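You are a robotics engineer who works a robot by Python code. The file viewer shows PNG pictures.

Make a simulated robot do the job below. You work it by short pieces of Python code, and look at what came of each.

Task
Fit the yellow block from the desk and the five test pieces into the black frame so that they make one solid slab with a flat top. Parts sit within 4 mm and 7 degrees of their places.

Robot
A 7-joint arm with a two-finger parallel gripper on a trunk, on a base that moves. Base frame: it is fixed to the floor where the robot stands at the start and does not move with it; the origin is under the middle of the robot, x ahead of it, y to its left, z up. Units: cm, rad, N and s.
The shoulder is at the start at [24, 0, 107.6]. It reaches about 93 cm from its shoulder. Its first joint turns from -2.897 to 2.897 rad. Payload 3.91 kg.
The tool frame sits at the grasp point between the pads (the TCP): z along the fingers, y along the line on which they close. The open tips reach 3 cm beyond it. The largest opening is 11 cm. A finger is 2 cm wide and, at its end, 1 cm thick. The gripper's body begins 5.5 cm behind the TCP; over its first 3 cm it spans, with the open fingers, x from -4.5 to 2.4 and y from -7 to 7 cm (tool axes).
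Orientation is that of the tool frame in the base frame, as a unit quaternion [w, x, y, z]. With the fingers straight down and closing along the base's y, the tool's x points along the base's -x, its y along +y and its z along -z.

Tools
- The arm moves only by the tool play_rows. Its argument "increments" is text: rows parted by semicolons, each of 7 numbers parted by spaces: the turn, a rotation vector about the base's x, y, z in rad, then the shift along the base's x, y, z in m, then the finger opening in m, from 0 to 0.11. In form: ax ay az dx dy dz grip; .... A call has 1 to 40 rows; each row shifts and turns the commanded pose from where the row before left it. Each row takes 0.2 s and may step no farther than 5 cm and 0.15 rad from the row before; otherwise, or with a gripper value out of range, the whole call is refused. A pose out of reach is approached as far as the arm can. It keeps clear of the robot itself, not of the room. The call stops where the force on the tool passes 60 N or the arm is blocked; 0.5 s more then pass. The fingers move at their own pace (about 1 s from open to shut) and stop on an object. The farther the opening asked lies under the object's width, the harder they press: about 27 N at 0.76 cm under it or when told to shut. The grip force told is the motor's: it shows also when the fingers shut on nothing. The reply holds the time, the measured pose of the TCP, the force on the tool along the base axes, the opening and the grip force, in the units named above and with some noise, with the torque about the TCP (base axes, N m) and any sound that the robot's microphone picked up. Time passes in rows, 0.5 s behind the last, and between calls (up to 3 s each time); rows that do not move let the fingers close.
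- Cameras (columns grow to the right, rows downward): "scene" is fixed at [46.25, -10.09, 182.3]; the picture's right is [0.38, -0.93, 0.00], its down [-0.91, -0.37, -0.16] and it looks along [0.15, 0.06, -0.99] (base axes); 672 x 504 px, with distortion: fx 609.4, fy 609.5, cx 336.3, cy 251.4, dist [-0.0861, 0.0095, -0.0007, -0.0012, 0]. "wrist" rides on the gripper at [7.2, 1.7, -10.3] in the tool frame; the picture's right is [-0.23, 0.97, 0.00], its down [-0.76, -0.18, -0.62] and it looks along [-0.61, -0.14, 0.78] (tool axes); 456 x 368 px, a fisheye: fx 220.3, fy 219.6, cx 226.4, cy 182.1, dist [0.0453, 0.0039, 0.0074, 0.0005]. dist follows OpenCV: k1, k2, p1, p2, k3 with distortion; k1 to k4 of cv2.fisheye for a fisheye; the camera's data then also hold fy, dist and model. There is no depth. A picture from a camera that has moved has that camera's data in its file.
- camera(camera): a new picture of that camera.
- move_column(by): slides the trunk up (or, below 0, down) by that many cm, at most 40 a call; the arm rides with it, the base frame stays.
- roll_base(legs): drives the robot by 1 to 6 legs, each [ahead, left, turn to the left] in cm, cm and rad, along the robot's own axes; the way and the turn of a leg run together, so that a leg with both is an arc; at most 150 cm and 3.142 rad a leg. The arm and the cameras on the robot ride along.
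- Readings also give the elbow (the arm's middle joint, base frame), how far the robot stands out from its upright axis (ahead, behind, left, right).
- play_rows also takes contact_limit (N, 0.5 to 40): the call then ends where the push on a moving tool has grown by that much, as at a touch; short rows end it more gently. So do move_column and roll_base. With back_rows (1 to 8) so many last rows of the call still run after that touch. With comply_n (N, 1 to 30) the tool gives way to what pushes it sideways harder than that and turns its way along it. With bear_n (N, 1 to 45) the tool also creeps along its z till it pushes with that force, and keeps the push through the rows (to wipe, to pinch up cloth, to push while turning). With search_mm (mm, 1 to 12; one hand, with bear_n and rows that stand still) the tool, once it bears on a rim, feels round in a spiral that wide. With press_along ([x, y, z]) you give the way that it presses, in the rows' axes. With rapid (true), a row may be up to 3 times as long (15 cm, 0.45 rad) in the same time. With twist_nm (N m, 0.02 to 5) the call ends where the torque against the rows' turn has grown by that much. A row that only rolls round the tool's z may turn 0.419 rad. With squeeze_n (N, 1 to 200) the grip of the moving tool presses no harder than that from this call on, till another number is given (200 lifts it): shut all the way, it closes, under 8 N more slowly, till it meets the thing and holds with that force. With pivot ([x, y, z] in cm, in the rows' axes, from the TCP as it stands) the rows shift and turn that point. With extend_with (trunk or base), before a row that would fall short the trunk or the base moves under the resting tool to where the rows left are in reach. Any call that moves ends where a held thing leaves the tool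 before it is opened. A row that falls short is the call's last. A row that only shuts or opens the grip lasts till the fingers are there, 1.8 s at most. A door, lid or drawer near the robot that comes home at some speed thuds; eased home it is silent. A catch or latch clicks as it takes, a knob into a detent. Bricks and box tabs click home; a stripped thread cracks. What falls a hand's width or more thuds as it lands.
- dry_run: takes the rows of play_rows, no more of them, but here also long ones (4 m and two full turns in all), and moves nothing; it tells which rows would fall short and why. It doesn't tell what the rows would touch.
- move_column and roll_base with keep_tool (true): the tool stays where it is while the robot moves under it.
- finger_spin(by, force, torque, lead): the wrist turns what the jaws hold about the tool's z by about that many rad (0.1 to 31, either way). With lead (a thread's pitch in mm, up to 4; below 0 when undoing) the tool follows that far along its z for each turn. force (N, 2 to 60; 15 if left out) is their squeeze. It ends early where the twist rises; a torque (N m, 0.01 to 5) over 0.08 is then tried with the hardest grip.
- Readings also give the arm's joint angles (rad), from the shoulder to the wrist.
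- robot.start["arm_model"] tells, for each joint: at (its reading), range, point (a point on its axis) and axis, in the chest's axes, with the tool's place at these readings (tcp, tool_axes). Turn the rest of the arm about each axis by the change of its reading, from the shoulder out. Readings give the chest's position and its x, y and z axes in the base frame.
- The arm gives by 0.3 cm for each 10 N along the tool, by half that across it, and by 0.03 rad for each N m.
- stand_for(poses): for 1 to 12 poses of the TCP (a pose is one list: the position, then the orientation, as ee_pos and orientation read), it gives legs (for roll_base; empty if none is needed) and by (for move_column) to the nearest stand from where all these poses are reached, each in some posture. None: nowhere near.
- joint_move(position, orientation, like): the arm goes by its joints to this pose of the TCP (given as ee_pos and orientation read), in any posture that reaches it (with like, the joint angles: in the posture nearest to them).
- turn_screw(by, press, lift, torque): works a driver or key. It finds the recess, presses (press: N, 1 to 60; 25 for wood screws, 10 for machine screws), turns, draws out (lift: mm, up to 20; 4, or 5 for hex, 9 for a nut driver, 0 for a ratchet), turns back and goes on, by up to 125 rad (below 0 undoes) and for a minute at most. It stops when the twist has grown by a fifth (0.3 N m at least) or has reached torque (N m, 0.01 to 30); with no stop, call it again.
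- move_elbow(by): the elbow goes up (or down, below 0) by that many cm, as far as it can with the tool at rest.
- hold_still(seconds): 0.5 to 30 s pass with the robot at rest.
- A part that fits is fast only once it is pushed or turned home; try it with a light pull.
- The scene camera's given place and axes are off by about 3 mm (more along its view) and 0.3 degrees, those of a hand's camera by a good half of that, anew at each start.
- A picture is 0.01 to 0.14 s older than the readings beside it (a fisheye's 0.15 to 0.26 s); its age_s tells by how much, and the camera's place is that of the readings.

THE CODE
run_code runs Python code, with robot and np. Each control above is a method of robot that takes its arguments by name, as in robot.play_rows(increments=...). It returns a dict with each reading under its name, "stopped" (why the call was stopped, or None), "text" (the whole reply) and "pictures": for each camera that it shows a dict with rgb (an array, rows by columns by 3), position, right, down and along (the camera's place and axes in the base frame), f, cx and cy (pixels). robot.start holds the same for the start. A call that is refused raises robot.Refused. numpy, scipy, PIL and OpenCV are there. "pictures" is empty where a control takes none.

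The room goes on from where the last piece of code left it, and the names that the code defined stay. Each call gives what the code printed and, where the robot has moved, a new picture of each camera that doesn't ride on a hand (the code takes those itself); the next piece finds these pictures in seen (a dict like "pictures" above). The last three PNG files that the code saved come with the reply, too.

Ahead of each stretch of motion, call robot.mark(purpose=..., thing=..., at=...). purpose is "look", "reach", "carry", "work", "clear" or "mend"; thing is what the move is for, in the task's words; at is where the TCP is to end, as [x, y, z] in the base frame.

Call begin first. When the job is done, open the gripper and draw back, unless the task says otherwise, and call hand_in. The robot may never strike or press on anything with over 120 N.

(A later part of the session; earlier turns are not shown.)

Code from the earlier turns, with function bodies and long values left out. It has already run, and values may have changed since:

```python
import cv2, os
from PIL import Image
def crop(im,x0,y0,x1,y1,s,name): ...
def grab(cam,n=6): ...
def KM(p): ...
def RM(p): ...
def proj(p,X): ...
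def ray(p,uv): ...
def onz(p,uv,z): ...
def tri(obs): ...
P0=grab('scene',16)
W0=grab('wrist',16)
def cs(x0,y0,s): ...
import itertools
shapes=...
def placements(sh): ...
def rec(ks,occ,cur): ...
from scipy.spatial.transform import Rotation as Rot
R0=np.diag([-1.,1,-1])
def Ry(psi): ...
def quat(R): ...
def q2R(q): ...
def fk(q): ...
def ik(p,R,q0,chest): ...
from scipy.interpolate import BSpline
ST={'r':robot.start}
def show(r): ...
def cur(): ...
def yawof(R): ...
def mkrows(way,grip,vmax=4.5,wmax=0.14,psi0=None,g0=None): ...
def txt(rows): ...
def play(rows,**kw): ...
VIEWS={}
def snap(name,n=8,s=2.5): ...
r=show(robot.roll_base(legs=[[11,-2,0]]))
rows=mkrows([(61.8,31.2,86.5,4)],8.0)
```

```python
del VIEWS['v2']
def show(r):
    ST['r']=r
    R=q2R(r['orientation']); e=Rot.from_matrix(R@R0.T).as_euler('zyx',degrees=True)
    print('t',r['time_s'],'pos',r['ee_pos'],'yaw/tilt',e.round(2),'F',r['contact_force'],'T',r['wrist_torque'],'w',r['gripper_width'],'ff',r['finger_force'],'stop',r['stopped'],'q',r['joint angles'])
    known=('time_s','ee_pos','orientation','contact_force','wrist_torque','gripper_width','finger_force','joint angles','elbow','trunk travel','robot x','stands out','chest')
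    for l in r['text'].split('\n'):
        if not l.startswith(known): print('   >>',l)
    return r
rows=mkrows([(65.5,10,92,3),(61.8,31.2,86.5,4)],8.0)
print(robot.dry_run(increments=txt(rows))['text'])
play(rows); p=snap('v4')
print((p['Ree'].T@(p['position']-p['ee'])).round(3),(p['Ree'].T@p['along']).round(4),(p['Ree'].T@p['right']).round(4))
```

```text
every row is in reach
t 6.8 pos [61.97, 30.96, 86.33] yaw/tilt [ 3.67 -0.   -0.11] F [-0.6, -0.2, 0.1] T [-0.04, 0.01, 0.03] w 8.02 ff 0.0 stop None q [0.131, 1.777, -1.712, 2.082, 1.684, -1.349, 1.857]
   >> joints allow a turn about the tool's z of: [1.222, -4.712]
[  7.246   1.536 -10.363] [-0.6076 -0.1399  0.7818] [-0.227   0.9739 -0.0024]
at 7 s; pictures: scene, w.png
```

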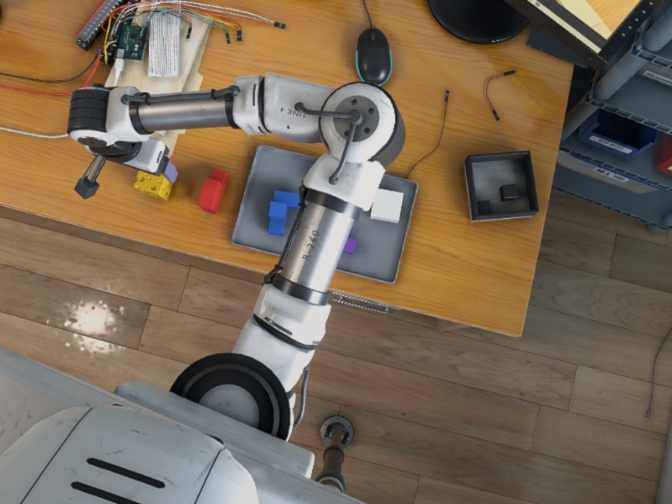

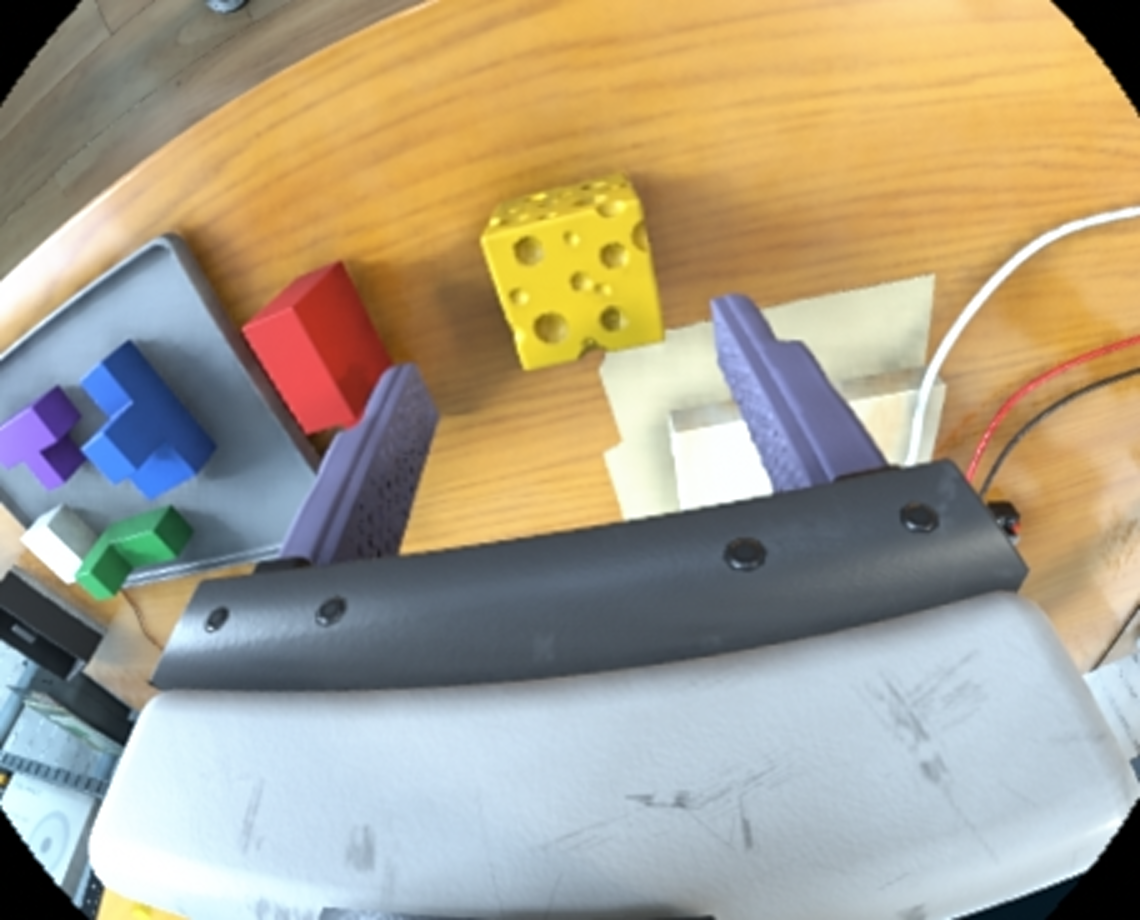

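```python
lib=r'''
from scipy.ndimage import map_coordinates
from scipy.sparse import lil_matrix
E_t=np.array([7.21,1.66,-10.35]); _a=np.array([-0.6072,-0.1412,0.7819]); _a/=np.linalg.norm(_a)
_r=np.array([_a[1],-_a[0],0]); _r/=np.linalg.norm(_r); E_R=np.array([_r,np.cross(_a,_r),_a]).T
def rv(v): return cv2.Rodrigues(np.radians(np.array(v,float)))[0]
def Rz(a):
    a=np.radians(a); c,s=np.cos(a),np.sin(a); return np.array([[c,-s,0],[s,c,0],[0,0,1.]])
def tool_of(p):
    U,_,Vt=np.linalg.svd(RM(p).T@E_R.T); R=U@Vt; return p['position']-R@E_t,R
def poly_edges(cells,n=5):
    S=set(cells); L=[];O=[];D=[]
    for a in range(3):
        b,c=[i for i in range(3) if i!=a]
        for i,j,k in itertools.product(range(4),range(5),range(5)):
            nb=[]
            for sb in (-1,1):
                for sc in (-1,1):
                    q=[0,0,0]; q[a]=i; q[b]=j+(sb-1)//2; q[c]=k+(sc-1)//2
                    if tuple(q) in S: nb.append((sb,sc))
            if len(nb) in (1,3):
                s=np.sum(nb,0)
                for t in np.linspace(.16,.84,n):
                    l=np.zeros(3);o=np.zeros(3);d=np.zeros(3); l[a]=i+t;l[b]=j;l[c]=k;o[b],o[c]=s;d[a]=1
                    L.append(l);O.append(o);D.append(d)
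    B=[(np.array(c),np.array(c)+1) for c in cells]
    for c in cells:
        for a in range(3):
            e=np.eye(3,dtype=int)[a]
            if tuple(c+e) in S: B.append((np.array(c),c+e+1))
    return np.array(L),np.array(O),np.array(D),B
PE={k:poly_edges(v) for k,v in shapes.items()}; PE['cube']=poly_edges([(0,0,0)])
def sq(hw,z,n=22):
    t=np.linspace(-.93,.93,n); o=np.ones(n)
    X=np.r_[np.c_[t*hw,-hw*o,z*o],np.c_[t*hw,hw*o,z*o],np.c_[-hw*o,t*hw,z*o],np.c_[hw*o,t*hw,z*o]]
    return X,np.r_[np.tile([1.,0,0],(2*n,1)),np.tile([0,1.,0],(2*n,1))]
def local(k,V,boxes=False):
    c,g,h=V['dim']
    if k=='F':
        ho,hi_,H,cw,ch=V['fdim']; parts=[sq(ho,H),sq(ho,0),sq(hi_,0)]
        t=np.linspace(.2,.8,5)
        for sx in (-1,1):
            for sy in (-1,1): parts.append((np.c_[sx*ho+0*t,sy*ho+0*t,t*H],np.tile([0,0,1.],(5,1))))
        L,O,D,_=PE['cube']; B=[]
        for ij in ((0,0),(2,1)):
            ctr=np.array([(ij[0]-1.5)*c,(ij[1]-1.5)*c,0]); parts.append(((L-[.5,.5,0])*[cw,cw,ch]+ctr,D)); B.append((ctr-[cw/2,cw/2,0],ctr+[cw/2,cw/2,ch]))
        X=np.vstack([p[0] for p in parts]); D=np.vstack([p[1] for p in parts])
        if boxes:
            for a,HH in ((hi_,H-.3),(ho-.25,H)): B+=[(np.array(u),np.array(v)) for u,v in (((-ho,-ho,0),(ho,-a,HH)),((-ho,a,0),(ho,ho,HH)),((-ho,-ho,0),(-a,ho,HH)),((a,-ho,0),(ho,ho,HH)))]
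        return X,D,B
    L,O,D,B=PE[k]; ctr=(np.max(shapes[k],0)+1)/2*[1,1,0]
    if k=='Y': s=V['ydim']/2; gg=np.zeros(3)
    else: s=np.array([c,c,h]); gg=np.array([g,g,0])
    return (L-ctr)*s+O*gg,D,([((a-ctr)*s+gg,(b-ctr)*s-gg) for a,b in B] if boxes else None)
def toolpose(vn,V):
    p=VIEWS[vn]
    if 'T0' not in p: p['T0']=tool_of(p)
    t,R=p['T0']; d=V['d_'+vn]; return t+d[:3],rv(d[3:])@R
def camof(vn,V):
    p=VIEWS[vn]; q={k:p[k] for k in ('f','fy','cx','cy','dist','model')}
    if p['model']=='fisheye':
        t,R=toolpose(vn,V); e=V['ext']; pos=t+R@(E_t+e[:3]); Rc=R@rv(e[3:])@E_R
    else:
        e=V['sc']; pos=p['position']+e[:3]; Rc=rv(e[3:])@RM(p).T
    q['position']=pos; q['right'],q['down'],q['along']=Rc.T; return q
def objpose(o,vn,V):
    v=V[o]; wh=o.split('@')[1]
    if wh.startswith('hand'):
        t,R=toolpose(vn,V); Rh=R@R0.T
        return t+Rh@v[:3],Rh@rv([v[4],v[5],0])@Rz(v[3])
    z=V['z'][{'d':0,'t':1,'f':2}[wh[0]]]
    if wh[0]=='f' and o[0] in 'PW': z=z+V['dim'][2]
    return np.array([v[0],v[1],z]),Rz(v[2])
def hit(X,C,t,R,a,b,eps=0.025):
    Xl=(X-t)@R; d=(C-t)@R-Xl; d[np.abs(d)<1e-9]=1e-9
    t1=(a+eps-Xl)/d; t2=(b-eps-Xl)/d
    tn=np.minimum(t1,t2).max(1); tf=np.maximum(t1,t2).min(1); return (tf>tn)&(tf>0)&(tn<1)
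WM=np.zeros((368,456),np.uint8); cv2.circle(WM,(226,182),258,1,-1)
cv2.fillPoly(WM,[(np.array([(40,920),(70,830),(190,555),(560,520),(880,455),(985,440),(1045,570),(1140,740),(1140,920)])/2.5).astype(np.int32)],0)
def measure(vn,V,rad):
    p=VIEWS[vn]; cam=camof(vn,V); C=cam['position']; im=p['rgb'].astype(float); BX=[]; out={}
    for o in p['objs']:
        t,R=objpose(o,vn,V); BX+=[(t,R,a,b,o) for a,b in local(o[0],V,True)[2]]
    fish=p['model']=='fisheye'
    if fish:
        t,R=toolpose(vn,V); w=p['w']/2
        for y0,y1,z0,z1,xx in ((w-.12,w+1.5,-6,3.2,1.25),(w-.12,w+2.8,-6,1.2,1.45)):
            BX+=[(t,R,np.array([-xx,y0,z0]),np.array([xx,y1,z1]),'g'),(t,R,np.array([-xx,-y1,z0]),np.array([xx,-y0,z1]),'g')]
    if 'co' not in p:
        from scipy.ndimage import spline_filter
        p['co']=[spline_filter(im[...,c]) for c in range(3)]
    allv=[]
    for o in p['objs']:
        t,R=objpose(o,vn,V); L,D,_=local(o[0],V); X=L@R.T+t; D=D@R.T
        vis=np.ones(len(X),bool)
        for b in BX: vis&=~hit(X,C,*b[:4])
        uv=proj(cam,X); tg=proj(cam,X+D*.05)-uv; ln=np.linalg.norm(tg,axis=1); tg/=ln[:,None]; n=np.c_[-tg[:,1],tg[:,0]]
        H,W=im.shape[:2]; vis&=(uv[:,0]>4)&(uv[:,0]<W-5)&(uv[:,1]>4)&(uv[:,1]<H-5)&(ln>.05*2.2)
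        if fish: vis[vis]&=WM[uv[vis,1].astype(int),uv[vis,0].astype(int)]>0
        idx=np.where(vis)[0]; allv.append((o,idx,uv[idx],tg[idx],n[idx]))
    AU=np.vstack([a[2] for a in allv]); AT=np.vstack([a[3] for a in allv])
    for o,idx,uv,tg,n in allv:
        if len(idx)==0 or o in p.get('skip',()): continue
        dd=AU[None]-uv[:,None]; dn=np.abs((dd*n[:,None]).sum(2)); dt=np.abs((dd*tg[:,None]).sum(2)); par=np.abs(tg@AT.T)>.9
        crowd=(par&(dt<4)&(dn>.35)&(dn<2.6)).any(1)
        s=np.arange(-rad-1,rad+1.01,.25); prof=0
        for a in (-1,0,1):
            P=uv[:,None]+s[None,:,None]*n[:,None]+a*tg[:,None]*.8
            prof=prof+np.stack([map_coordinates(p['co'][c],[P[...,1],P[...,0]],prefilter=False,mode='nearest') for c in range(3)],-1)/3
        G=np.linalg.norm(prof[:,4:]-prof[:,:-4],axis=2); ss=s[2:-2]
        pk=np.zeros_like(G); pk[:,1:-1]=(G[:,1:-1]>=G[:,2:])&(G[:,1:-1]>G[:,:-2])
        j=np.argmax(G*pk*np.exp(-.5*(ss/(rad*.8))**2),1); ar=np.arange(len(j)); ok=(pk[ar,j]>0)&(G[ar,j]>9)&~crowd; j=np.clip(j,1,len(ss)-2)
        a,b,c=G[ar,j-1],G[ar,j],G[ar,j+1]; off=ss[j]+.25*.5*(a-c)/np.minimum(a-2*b+c,-1e-6)
        out[o]=(idx[ok],(uv+off[:,None]*n)[ok],n[ok],np.clip(b[ok]/40,.3,1)*(0.6 if o[0]=='Y' else 1),uv)
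    return out
def vres(vn,M,V,wt=True):
    cam=camof(vn,V); r=[np.zeros(0)]
    for o,(idx,m,n,w,_) in M.items():
        if len(idx)==0: continue
        t,R=objpose(o,vn,V); X=local(o[0],V)[0][idx]@R.T+t
        r.append(((proj(cam,X)-m)*n).sum(1)*(w if wt else 1))
    return np.concatenate(r)
def fit(views,free,rads=(3,2,1.5),sig=0.6,verbose=True):
    free=[k for k in dict.fromkeys(free)]; ix={}; n=0
    for k in free: ix[k]=n; n+=len(V[k])
    for rad in rads:
        MM={vn:measure(vn,V,rad) for vn in views}
        for it in range(3):
            A=np.zeros((n,n)); b=np.zeros(n)
            for k in free:
                m,s=PR.get(k,(V[k],np.full(len(V[k]),3.))); sl=slice(ix[k],ix[k]+len(V[k])); s=np.array(s,float)
                A[sl,sl]+=np.diag(1/s**2); b[sl]+=(np.array(m)-V[k])/s**2
            for vn in views:
                M=MM[vn]; r=vres(vn,M,V); w=1/(1+(r/(.25*rad))**2)/sig**2
                if it==0:
                    J=np.zeros((len(r),n))
                    for k in free:
                        if (k.startswith('d_') and k!='d_'+vn) or ('@' in k and k not in M): continue
                        for i in range(len(V[k])):
                            V[k][i]+=1e-3; J[:,ix[k]+i]=(vres(vn,M,V)-r)/1e-3; V[k][i]-=1e-3
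                    VIEWS[vn]['J']=J
                J=VIEWS[vn]['J']; A+=J.T@(J*w[:,None]); b-=J.T@(r*w)
            d=np.linalg.solve(A,b)
            for k in free: V[k]=V[k]+d[ix[k]:ix[k]+len(V[k])]
    sd=np.sqrt(np.diag(np.linalg.inv(A)))
    if verbose:
        for k in free:
            if verbose is True or k in verbose: print(k,V[k].round(3),'+-',sd[ix[k]:ix[k]+len(V[k])].round(3))
        print({vn:(len(vres(vn,MM[vn],V)),round(float(np.median(np.abs(vres(vn,MM[vn],V,False)))),2)) for vn in views})
def overlay(vn,name,box=None,s=3,gam=1):
    p=VIEWS[vn]; H,W=p['rgb'].shape[:2]; x0,y0,x1,y1=box or (0,0,W,H)
    im=cv2.resize((255*(p['rgb'][y0:y1,x0:x1]/255.)**gam).astype(np.uint8),None,fx=s,fy=s,interpolation=cv2.INTER_CUBIC).copy()
    for o,(idx,m,n,w,uv) in measure(vn,V,1.5).items():
        for pts,col,rr in ((uv,(255,0,255),2),(m,(0,255,255),1)):
            for u in pts: cv2.circle(im,(int(round((u[0]-x0+.5)*s-.5)),int(round((u[1]-y0+.5)*s-.5))),rr,col,-1)
    Image.fromarray(im).save(name)
def addview(vn,objs):
    VIEWS[vn]['objs']=list(objs)
    if VIEWS[vn]['model']=='fisheye': V['d_'+vn]=np.zeros(6); PR['d_'+vn]=(np.zeros(6),[.06]*3+[.12]*3)
'''
exec(lib); np.set_printoptions(suppress=True,linewidth=160)
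A=lambda *a: np.array(a,float)
V={'dim':A(2.6,.05,2.55),'ydim':A(5,5,5),'z':A(74.9,75.15,75.3),'ext':np.zeros(6),'sc':np.zeros(6),'fdim':A(5.7,5.25,3.2,2.5,2.5)}
PR={'ext':(np.zeros(6),[.17]*3+[.2]*3),'sc':(np.zeros(6),[.3,.3,.6,.3,.3,.3])}
VIEWS['s0']=P0; W0['w']=11.01
def ctr(k,pt,cell,yaw):
    c=(np.max(shapes[k],0)+1)/2; return A(*(np.array(pt)+(Rz(yaw)@((c-[*cell,0])*2.55))[:2]),yaw)
V['P@t']=ctr('P',(61.51,1.32),(0,0),-81); V['G@t']=ctr('G',(71.3,4.29),(0,0),-82); V['B@t']=ctr('B',(62.79,9.49),(0,1),-76)
V['R@d']=ctr('R',(60.4,21.2),(0,0),-83.4); V['Y@d']=A(61.8,30.8,-86)
s=cs(260,165,8); wc=onz(P0,[s(922,183),s(1150,222),s(1117,440),s(887,405)],77.7); print(wc)
V['W@t']=A(*(wc.mean(0)[:2]+[-.3,0.2]),-77)
V['F@f']=A(84.4,-26.4,-62.6)
OB=['P@t','G@t','B@t','W@t','R@d','Y@d','F@f']
for vn in VIEWS: addview(vn,OB)
overlay('v3','a.png'); overlay('v4','b.png'); overlay('s0','c.png',(120,130,560,300))
```

```text
[[ 75.28006492  -5.6543756   77.7       ]
 [ 76.36252835 -10.65829839  77.7       ]
 [ 71.48307098 -11.7564713   77.7       ]
 [ 70.30594804  -6.78579604  77.7       ]]
at 7 s; pictures: a.png, b.png, c.png
```

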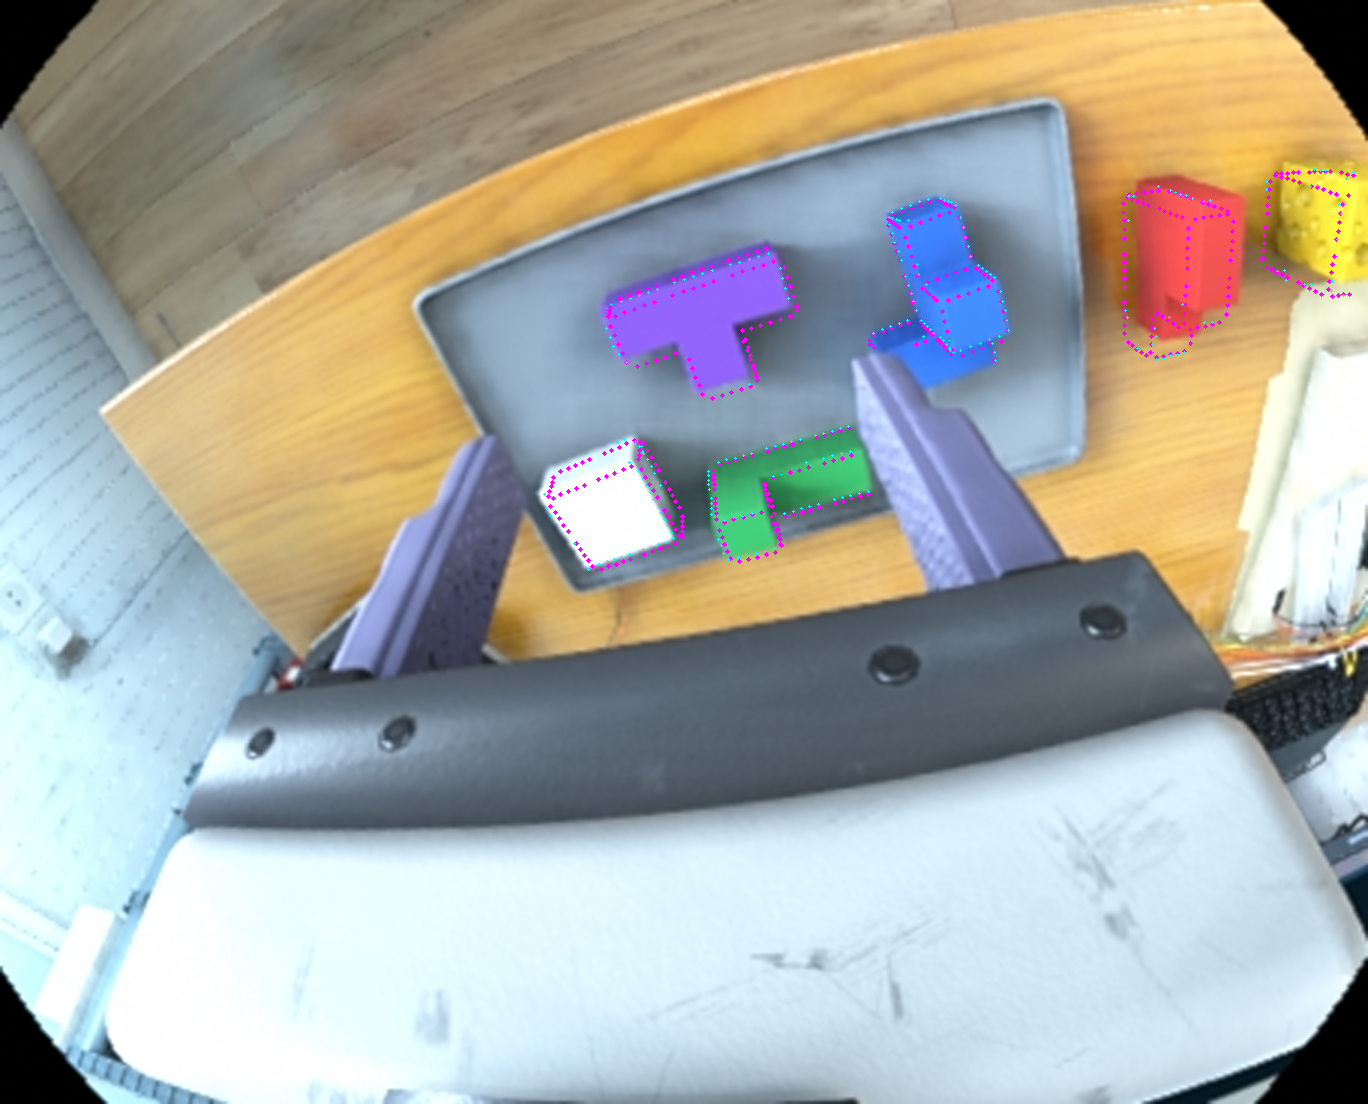

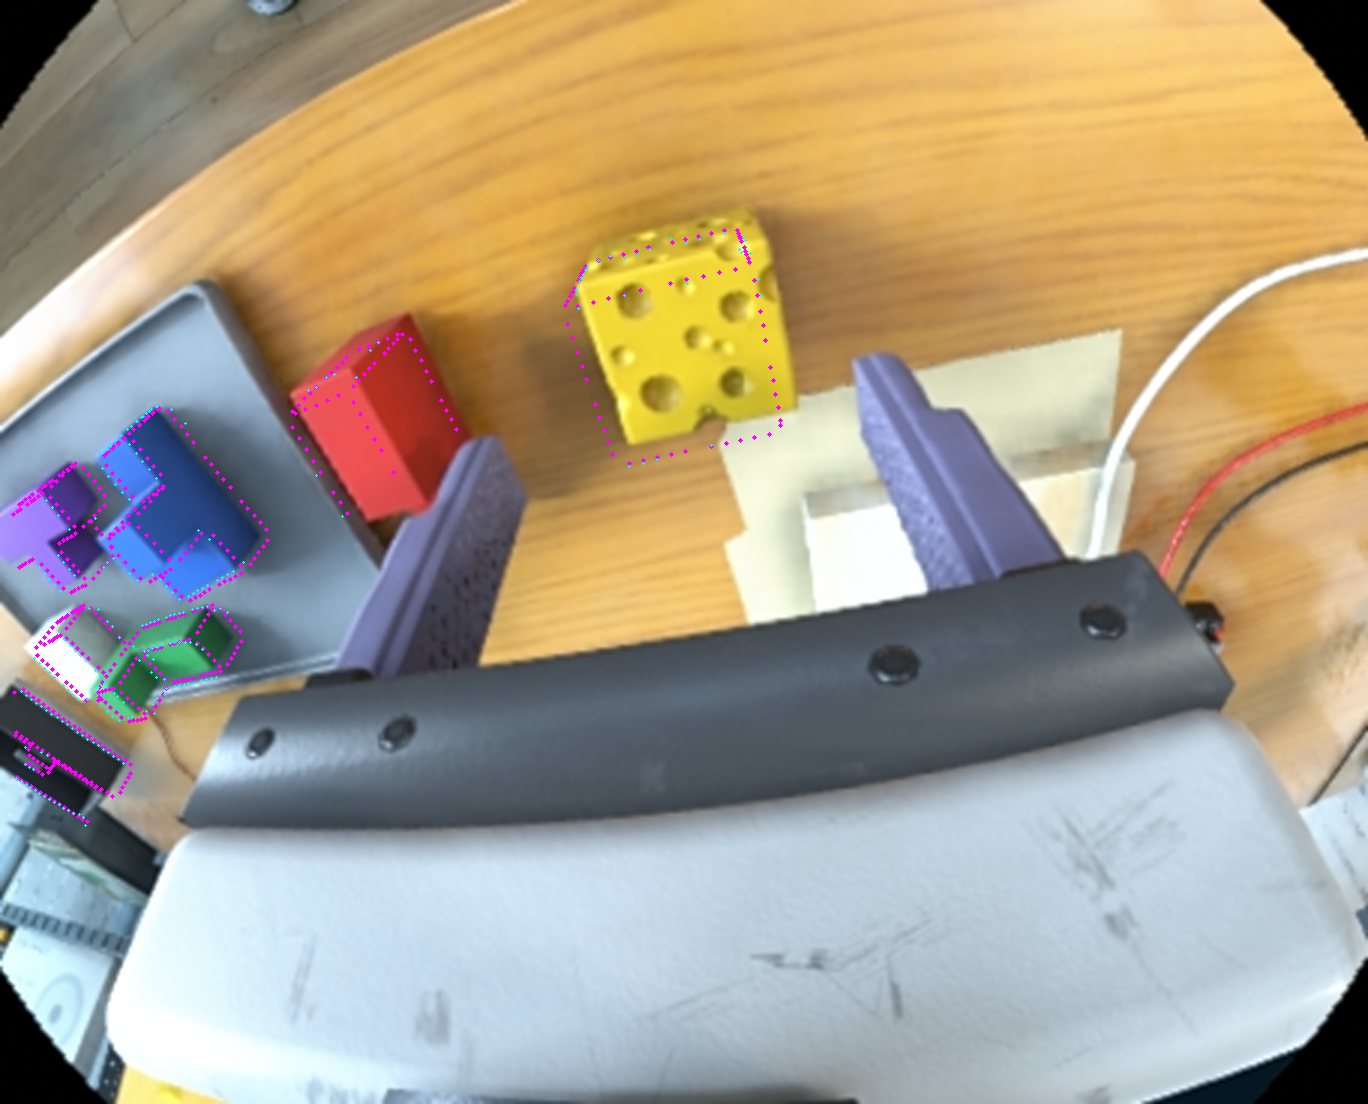

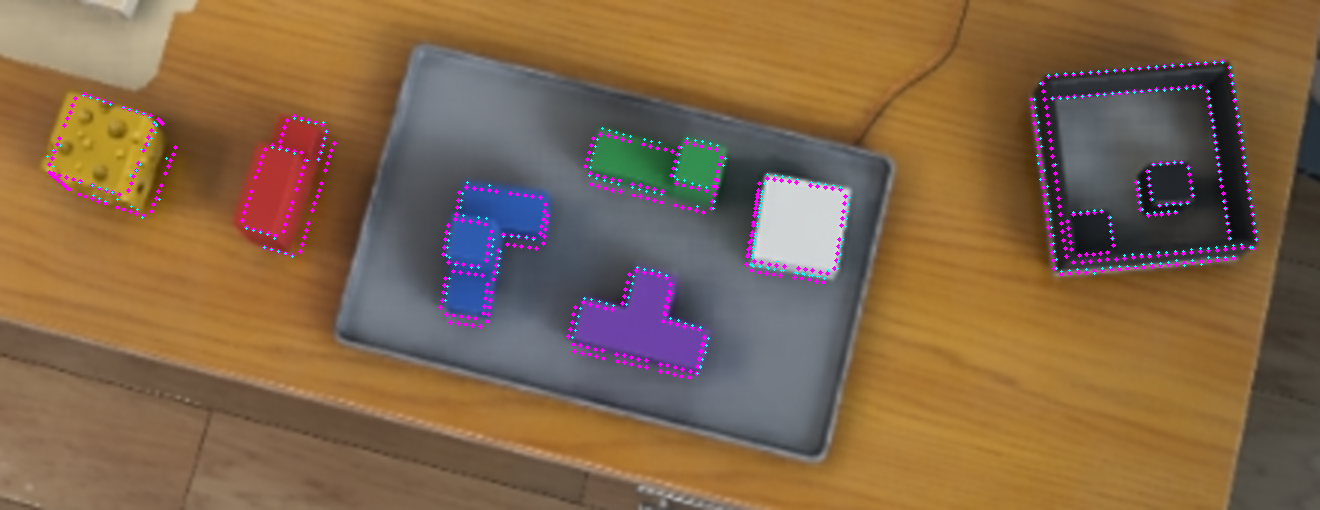

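```python
import time; t0=time.time()
V['Y@d']=A(61.1,31.15,-86); V['R@d']+=[-.7,.3,0]; V['W@t']+=[-.15,-.3,0]; V['sc']=A(-.6,0,0,0,0,0); V['F@f']+=[-.6,-.2,0]
allv=list(VIEWS); dv=[k for k in V if k.startswith('d_')]
fit(allv,OB+['sc','z'],rads=(4,3),verbose=False)
fit(allv,OB+['sc','z','ext','dim','ydim','fdim']+dv,rads=(3,2,1.5,1.5))
print(time.time()-t0)
overlay('v3','a.png',(130,30,456,210),4); overlay('v4','b.png',(0,50,300,280),4); overlay('v1','c.png',(240,30,456,220),6,gam=.6)
```

```text
P@t [ 63.914  -2.323 -82.432] +- [0.172 0.164 0.226]
G@t [ 72.441   0.44  -82.426] +- [0.177 0.167 0.269]
B@t [ 64.166   7.218 -76.24 ] +- [0.172 0.165 0.286]
W@t [ 72.264  -8.73  -78.534] +- [0.179 0.167 0.37 ]
R@d [ 63.382  20.825 -83.895] +- [0.172 0.169 0.413]
Y@d [ 60.967  31.315 -85.659] +- [0.174 0.171 0.529]
F@f [ 83.22  -26.418 -63.086] +- [0.195 0.177 0.195]
sc [-0.036 -0.137 -0.076  0.124  0.486 -0.26 ] +- [0.246 0.233 0.215 0.123 0.146 0.092]
z [75.137 75.523 75.603] +- [0.18  0.176 0.186]
ext [-0.017  0.057 -0.007  0.025  0.355  0.214] +- [0.159 0.157 0.163 0.079 0.107 0.088]
dim [2.541 0.04  2.456] +- [0.009 0.008 0.014]
ydim [4.923 4.94  4.907] +- [0.041 0.042 0.084]
fdim [5.553 5.122 3.411 2.457 2.322] +- [0.016 0.028 0.053 0.046 0.064]
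d_v0 [ 0.025 -0.005  0.02   0.026 -0.004 -0.079] +- [0.053 0.054 0.056 0.084 0.095 0.082]
d_v1 [-0.008 -0.003  0.036  0.03   0.015 -0.02 ] +- [0.052 0.053 0.052 0.083 0.093 0.076]
d_v3 [ 0.02   0.018 -0.081  0.019  0.062  0.002] +- [0.042 0.043 0.045 0.093 0.1   0.076]
d_v4 [-0.035 -0.004  0.026 -0.095  0.052  0.015] +- [0.054 0.056 0.051 0.089 0.101 0.078]
{'v0': (234, 0.18), 'v1': (418, 0.15), 'v3': (396, 0.23), 'v4': (410, 0.19), 's0': (526, 0.15)}
2.1689367294311523
at 7 s; pictures: a.png, b.png, c.png
```

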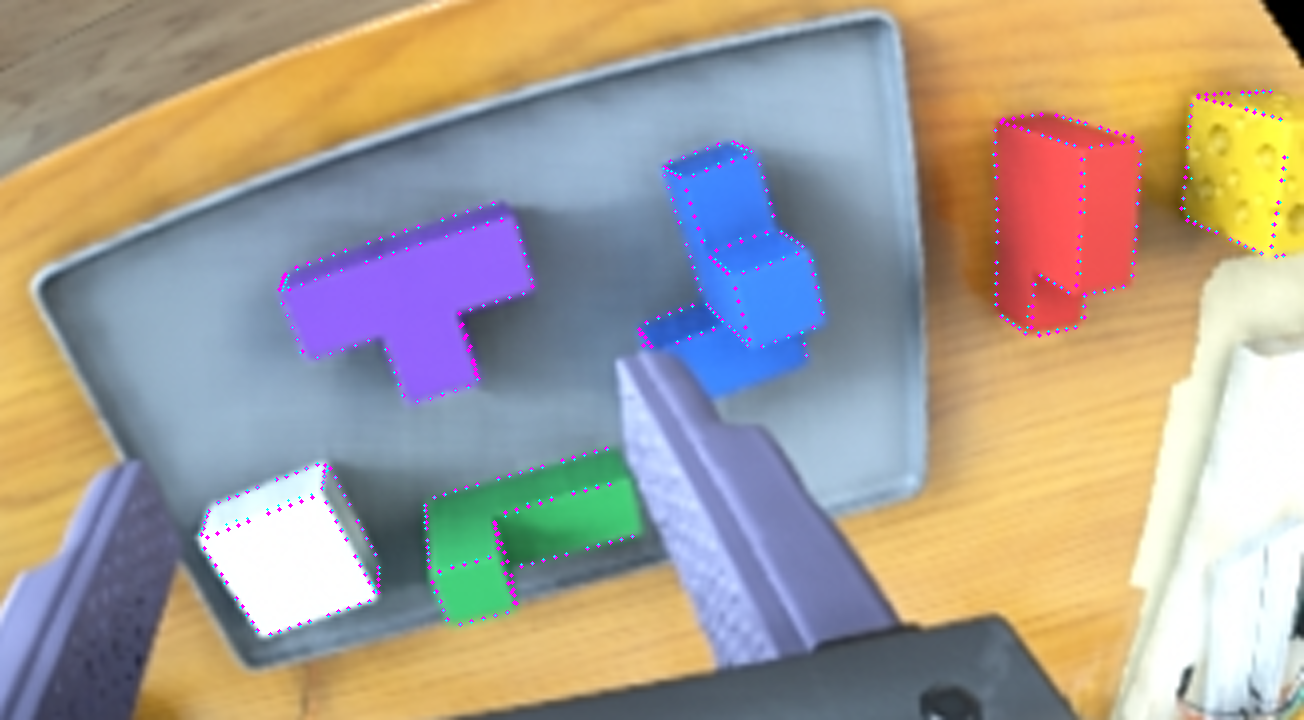

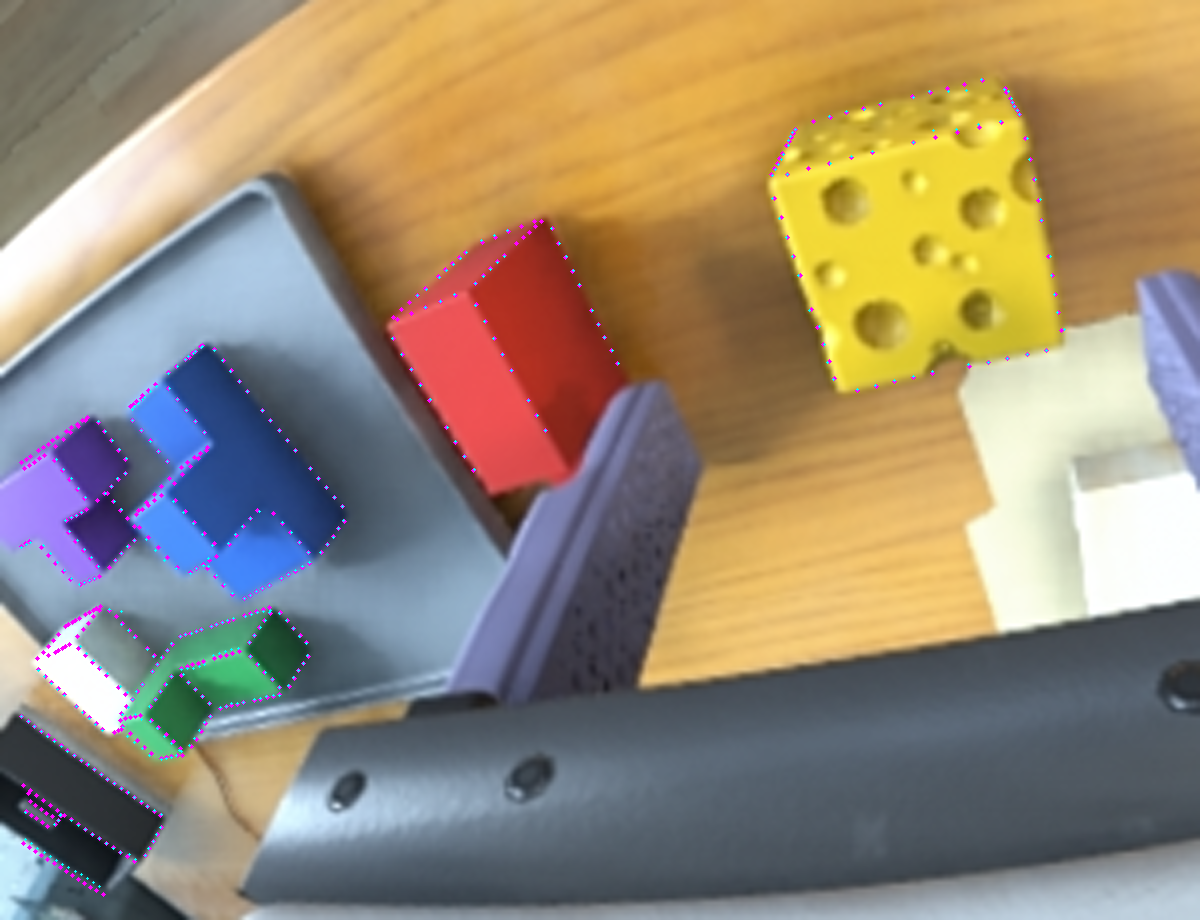

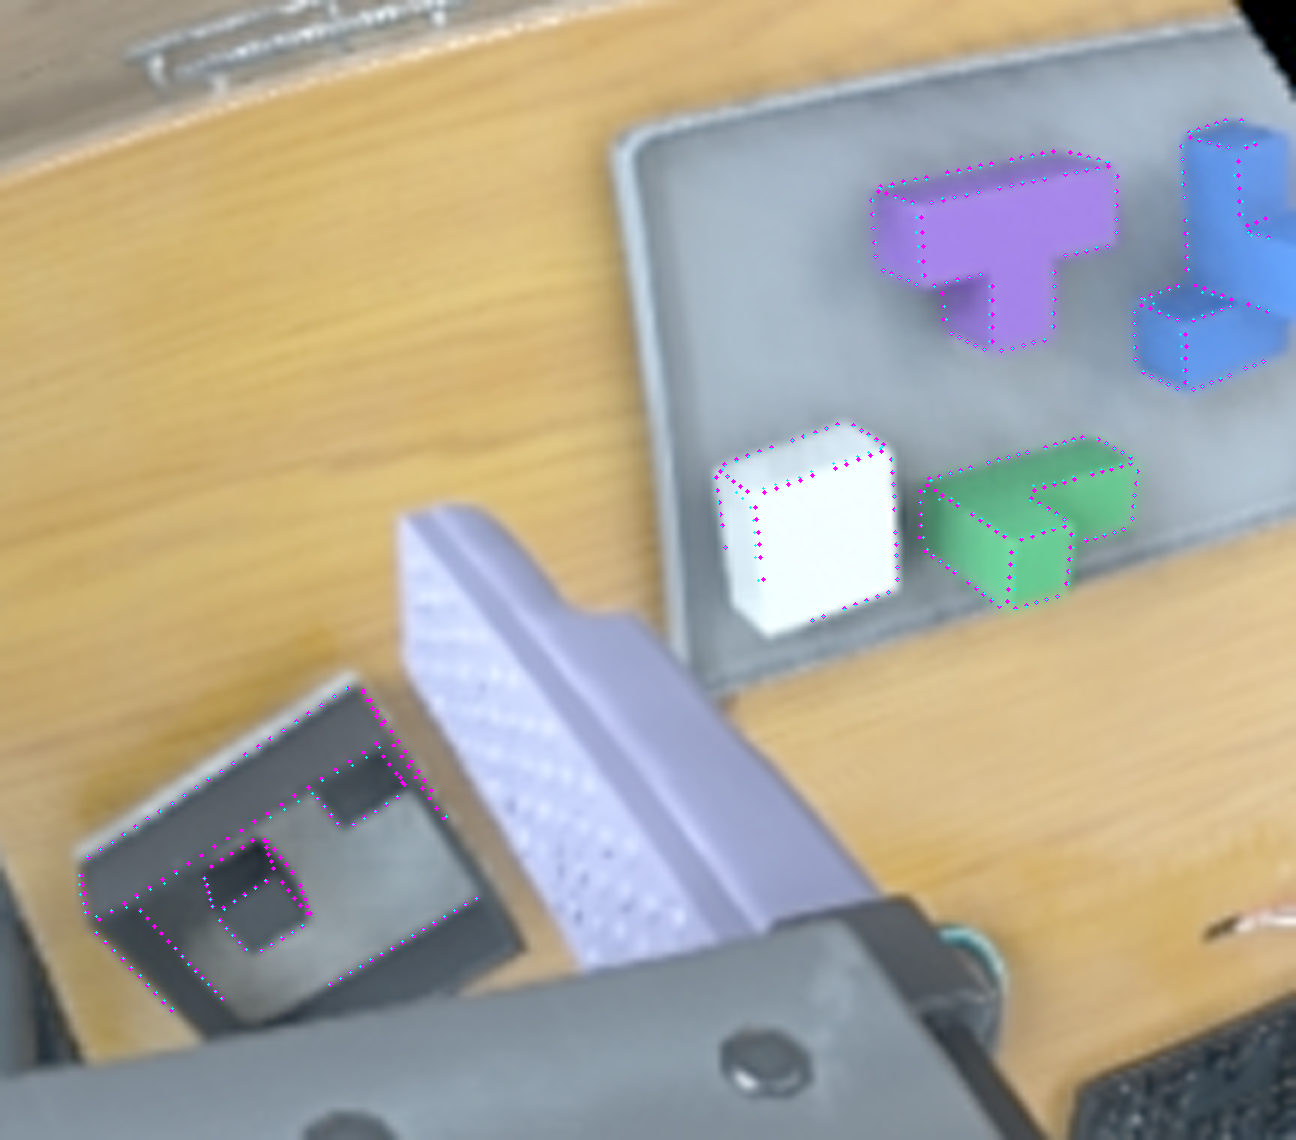

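```python
def cur():
    return tool_of(robot.camera(camera='wrist')['pictures']['wrist'])
def snap(name,n=8,s=2.5):
    p=grab('wrist',n); r=ST['r']; p['ee'],p['Ree']=np.array(r['ee_pos']),q2R(r['orientation']); p['w']=r['gripper_width']; VIEWS[name]=p
    crop(p['rgb'],0,0,456,368,s,'w.png'); return p
def play(rows,**kw):
    r=show(robot.play_rows(increments=txt(rows),**kw)); t,R=cur(); print('   cam-derived',t.round(2),Rot.from_matrix(R@R0.T).as_euler('zyx',degrees=True).round(2)); return r
def still(g,n=1): return [[0]*6+[g/100]]*n
robot.mark(purpose='reach',thing='yellow block',at=[60.97,31.31,80.85])
play(mkrows([(60.97,31.31,84.5,4.3),(60.97,31.31,80.85,4.3)],8.0,vmax=2)+still(0),squeeze_n=20)
snap('v5');
```

```text
t 9.8 pos [60.9, 31.42, 80.87] yaw/tilt [ 4.81 -0.23 -0.1 ] F [-0.1, -0.4, 0.0] T [-0.01, 0.03, 0.01] w 4.91 ff 18.7 stop None q [0.082, 1.703, -1.827, 2.075, 1.564, -1.285, 1.89]
   >> joints allow a turn about the tool's z of: [1.047, -4.887]
   cam-derived [61.12 31.41 80.89] [ 4.71 -0.09  0.05]
at 10 s; pictures: scene, w.png
```

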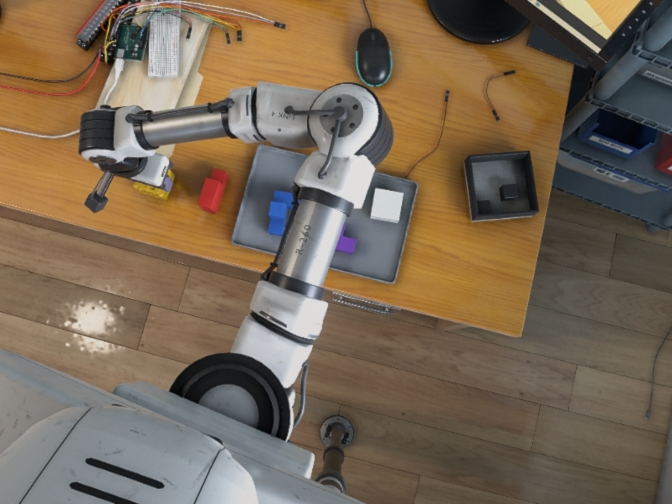

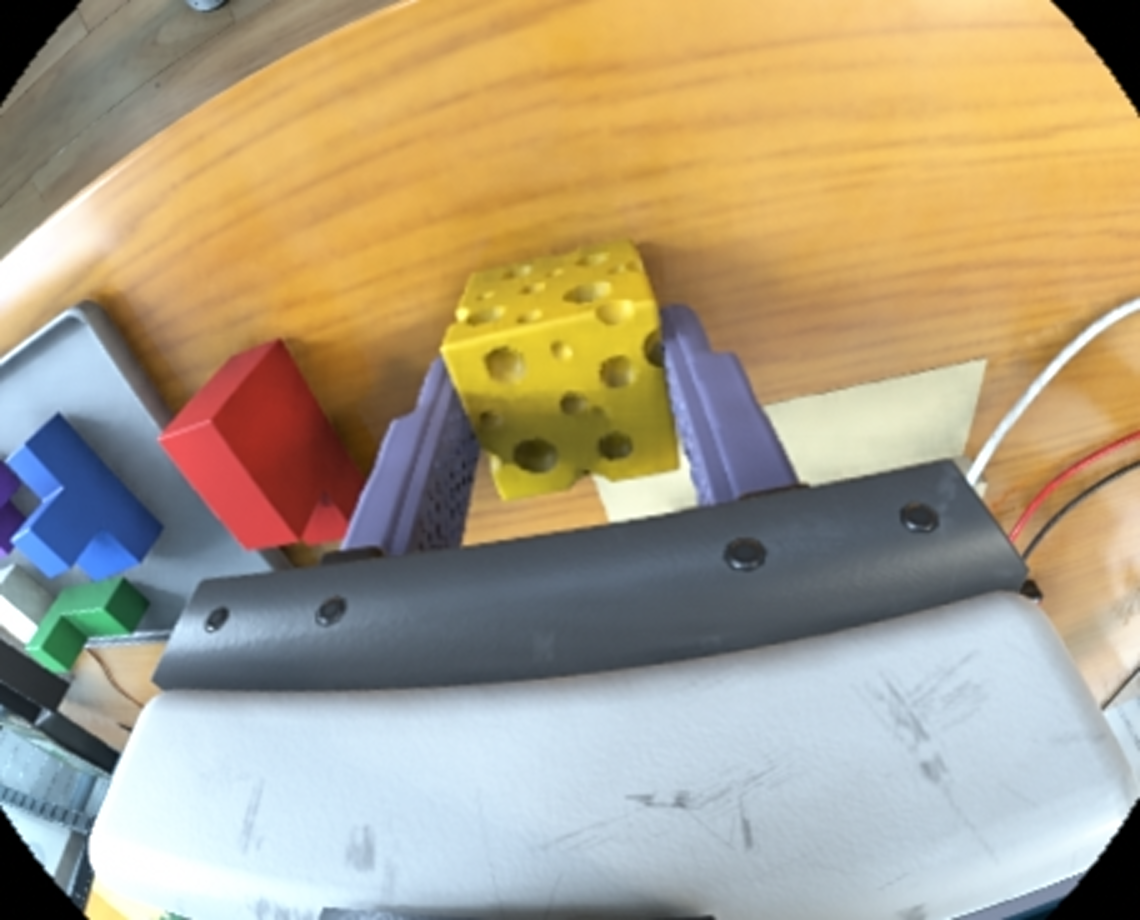

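```python
def inhand(k,src,vn,key=None):
    key=key or k+'@hand'
    t,R=toolpose(vn,V); Rh=R@R0.T; to,Ro=objpose(src,vn,V); M=Rh.T@Ro
    V[key]=A(*(Rh.T@(to-t)),np.degrees(np.arctan2(M[1,0],M[0,0])),0,0); PR[key]=(V[key].copy(),[.3,.3,.1,2,.7,.7]); return key
REST=['P@t','G@t','B@t','W@t','R@d','F@f']
addview('v5',REST+['Y@hand']); inhand('Y','Y@d','v5')
fit(['v5'],['d_v5','Y@hand'])
def fw(u,v): 
    f=V['F@f']; return f[:2]+(Rz(f[2])@A(u,v,0))[:2]
tg=fw(0,2.54); print(tg)
robot.mark(purpose='carry',thing='yellow block',at=[*tg.round(2).tolist(),81.3])
rows=mkrows([(61.2,31.4,89.5,4.7),(66,20,90,9),(*(tg+[-1,2]),89,26.9),(*tg,86.2,26.9)],0)
print(robot.dry_run(increments=txt(rows))['text'],len(rows))
play(rows); snap('v6'); addview('v6',REST+['Y@hand'])
fit(['v6'],['d_v6','Y@hand'])
overlay('v6','a.png',(130,30,340,220),6,gam=.6)
```

```text
d_v5 [-0.186 -0.002 -0.067  0.024  0.039 -0.012] +- [0.021 0.03  0.034 0.057 0.089 0.04 ]
Y@hand [  0.025   0.042  -5.7   -90.137  -0.089  -0.082] +- [0.048 0.043 0.056 0.67  0.515 0.476]
{'v5': (311, 0.23)}
[ 85.48441039 -25.26869374]
every row is in reach 18
t 14.0 pos [85.46, -25.17, 86.13] yaw/tilt [26.96  0.22 -0.05] F [-0.2, -0.3, -0.2] T [0.04, -0.01, -0.03] w 4.91 ff 18.4 stop None q [1.225, 1.674, -1.686, 1.6, 1.672, -1.457, -0.108]
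   >> joints allow a turn about the tool's z of: [3.142, -2.793]
   cam-derived [ 85.46 -25.28  86.16] [26.96  0.28  0.06]
d_v6 [-0.243  0.131 -0.245  0.145  0.103 -0.021] +- [0.016 0.015 0.022 0.081 0.099 0.036]
Y@hand [  0.011   0.037  -5.698 -90.293  -0.102   1.145] +- [0.03  0.035 0.053 0.592 0.447 0.386]
{'v6': (242, 0.18)}
at 14 s; pictures: scene, w.png, a.png
```

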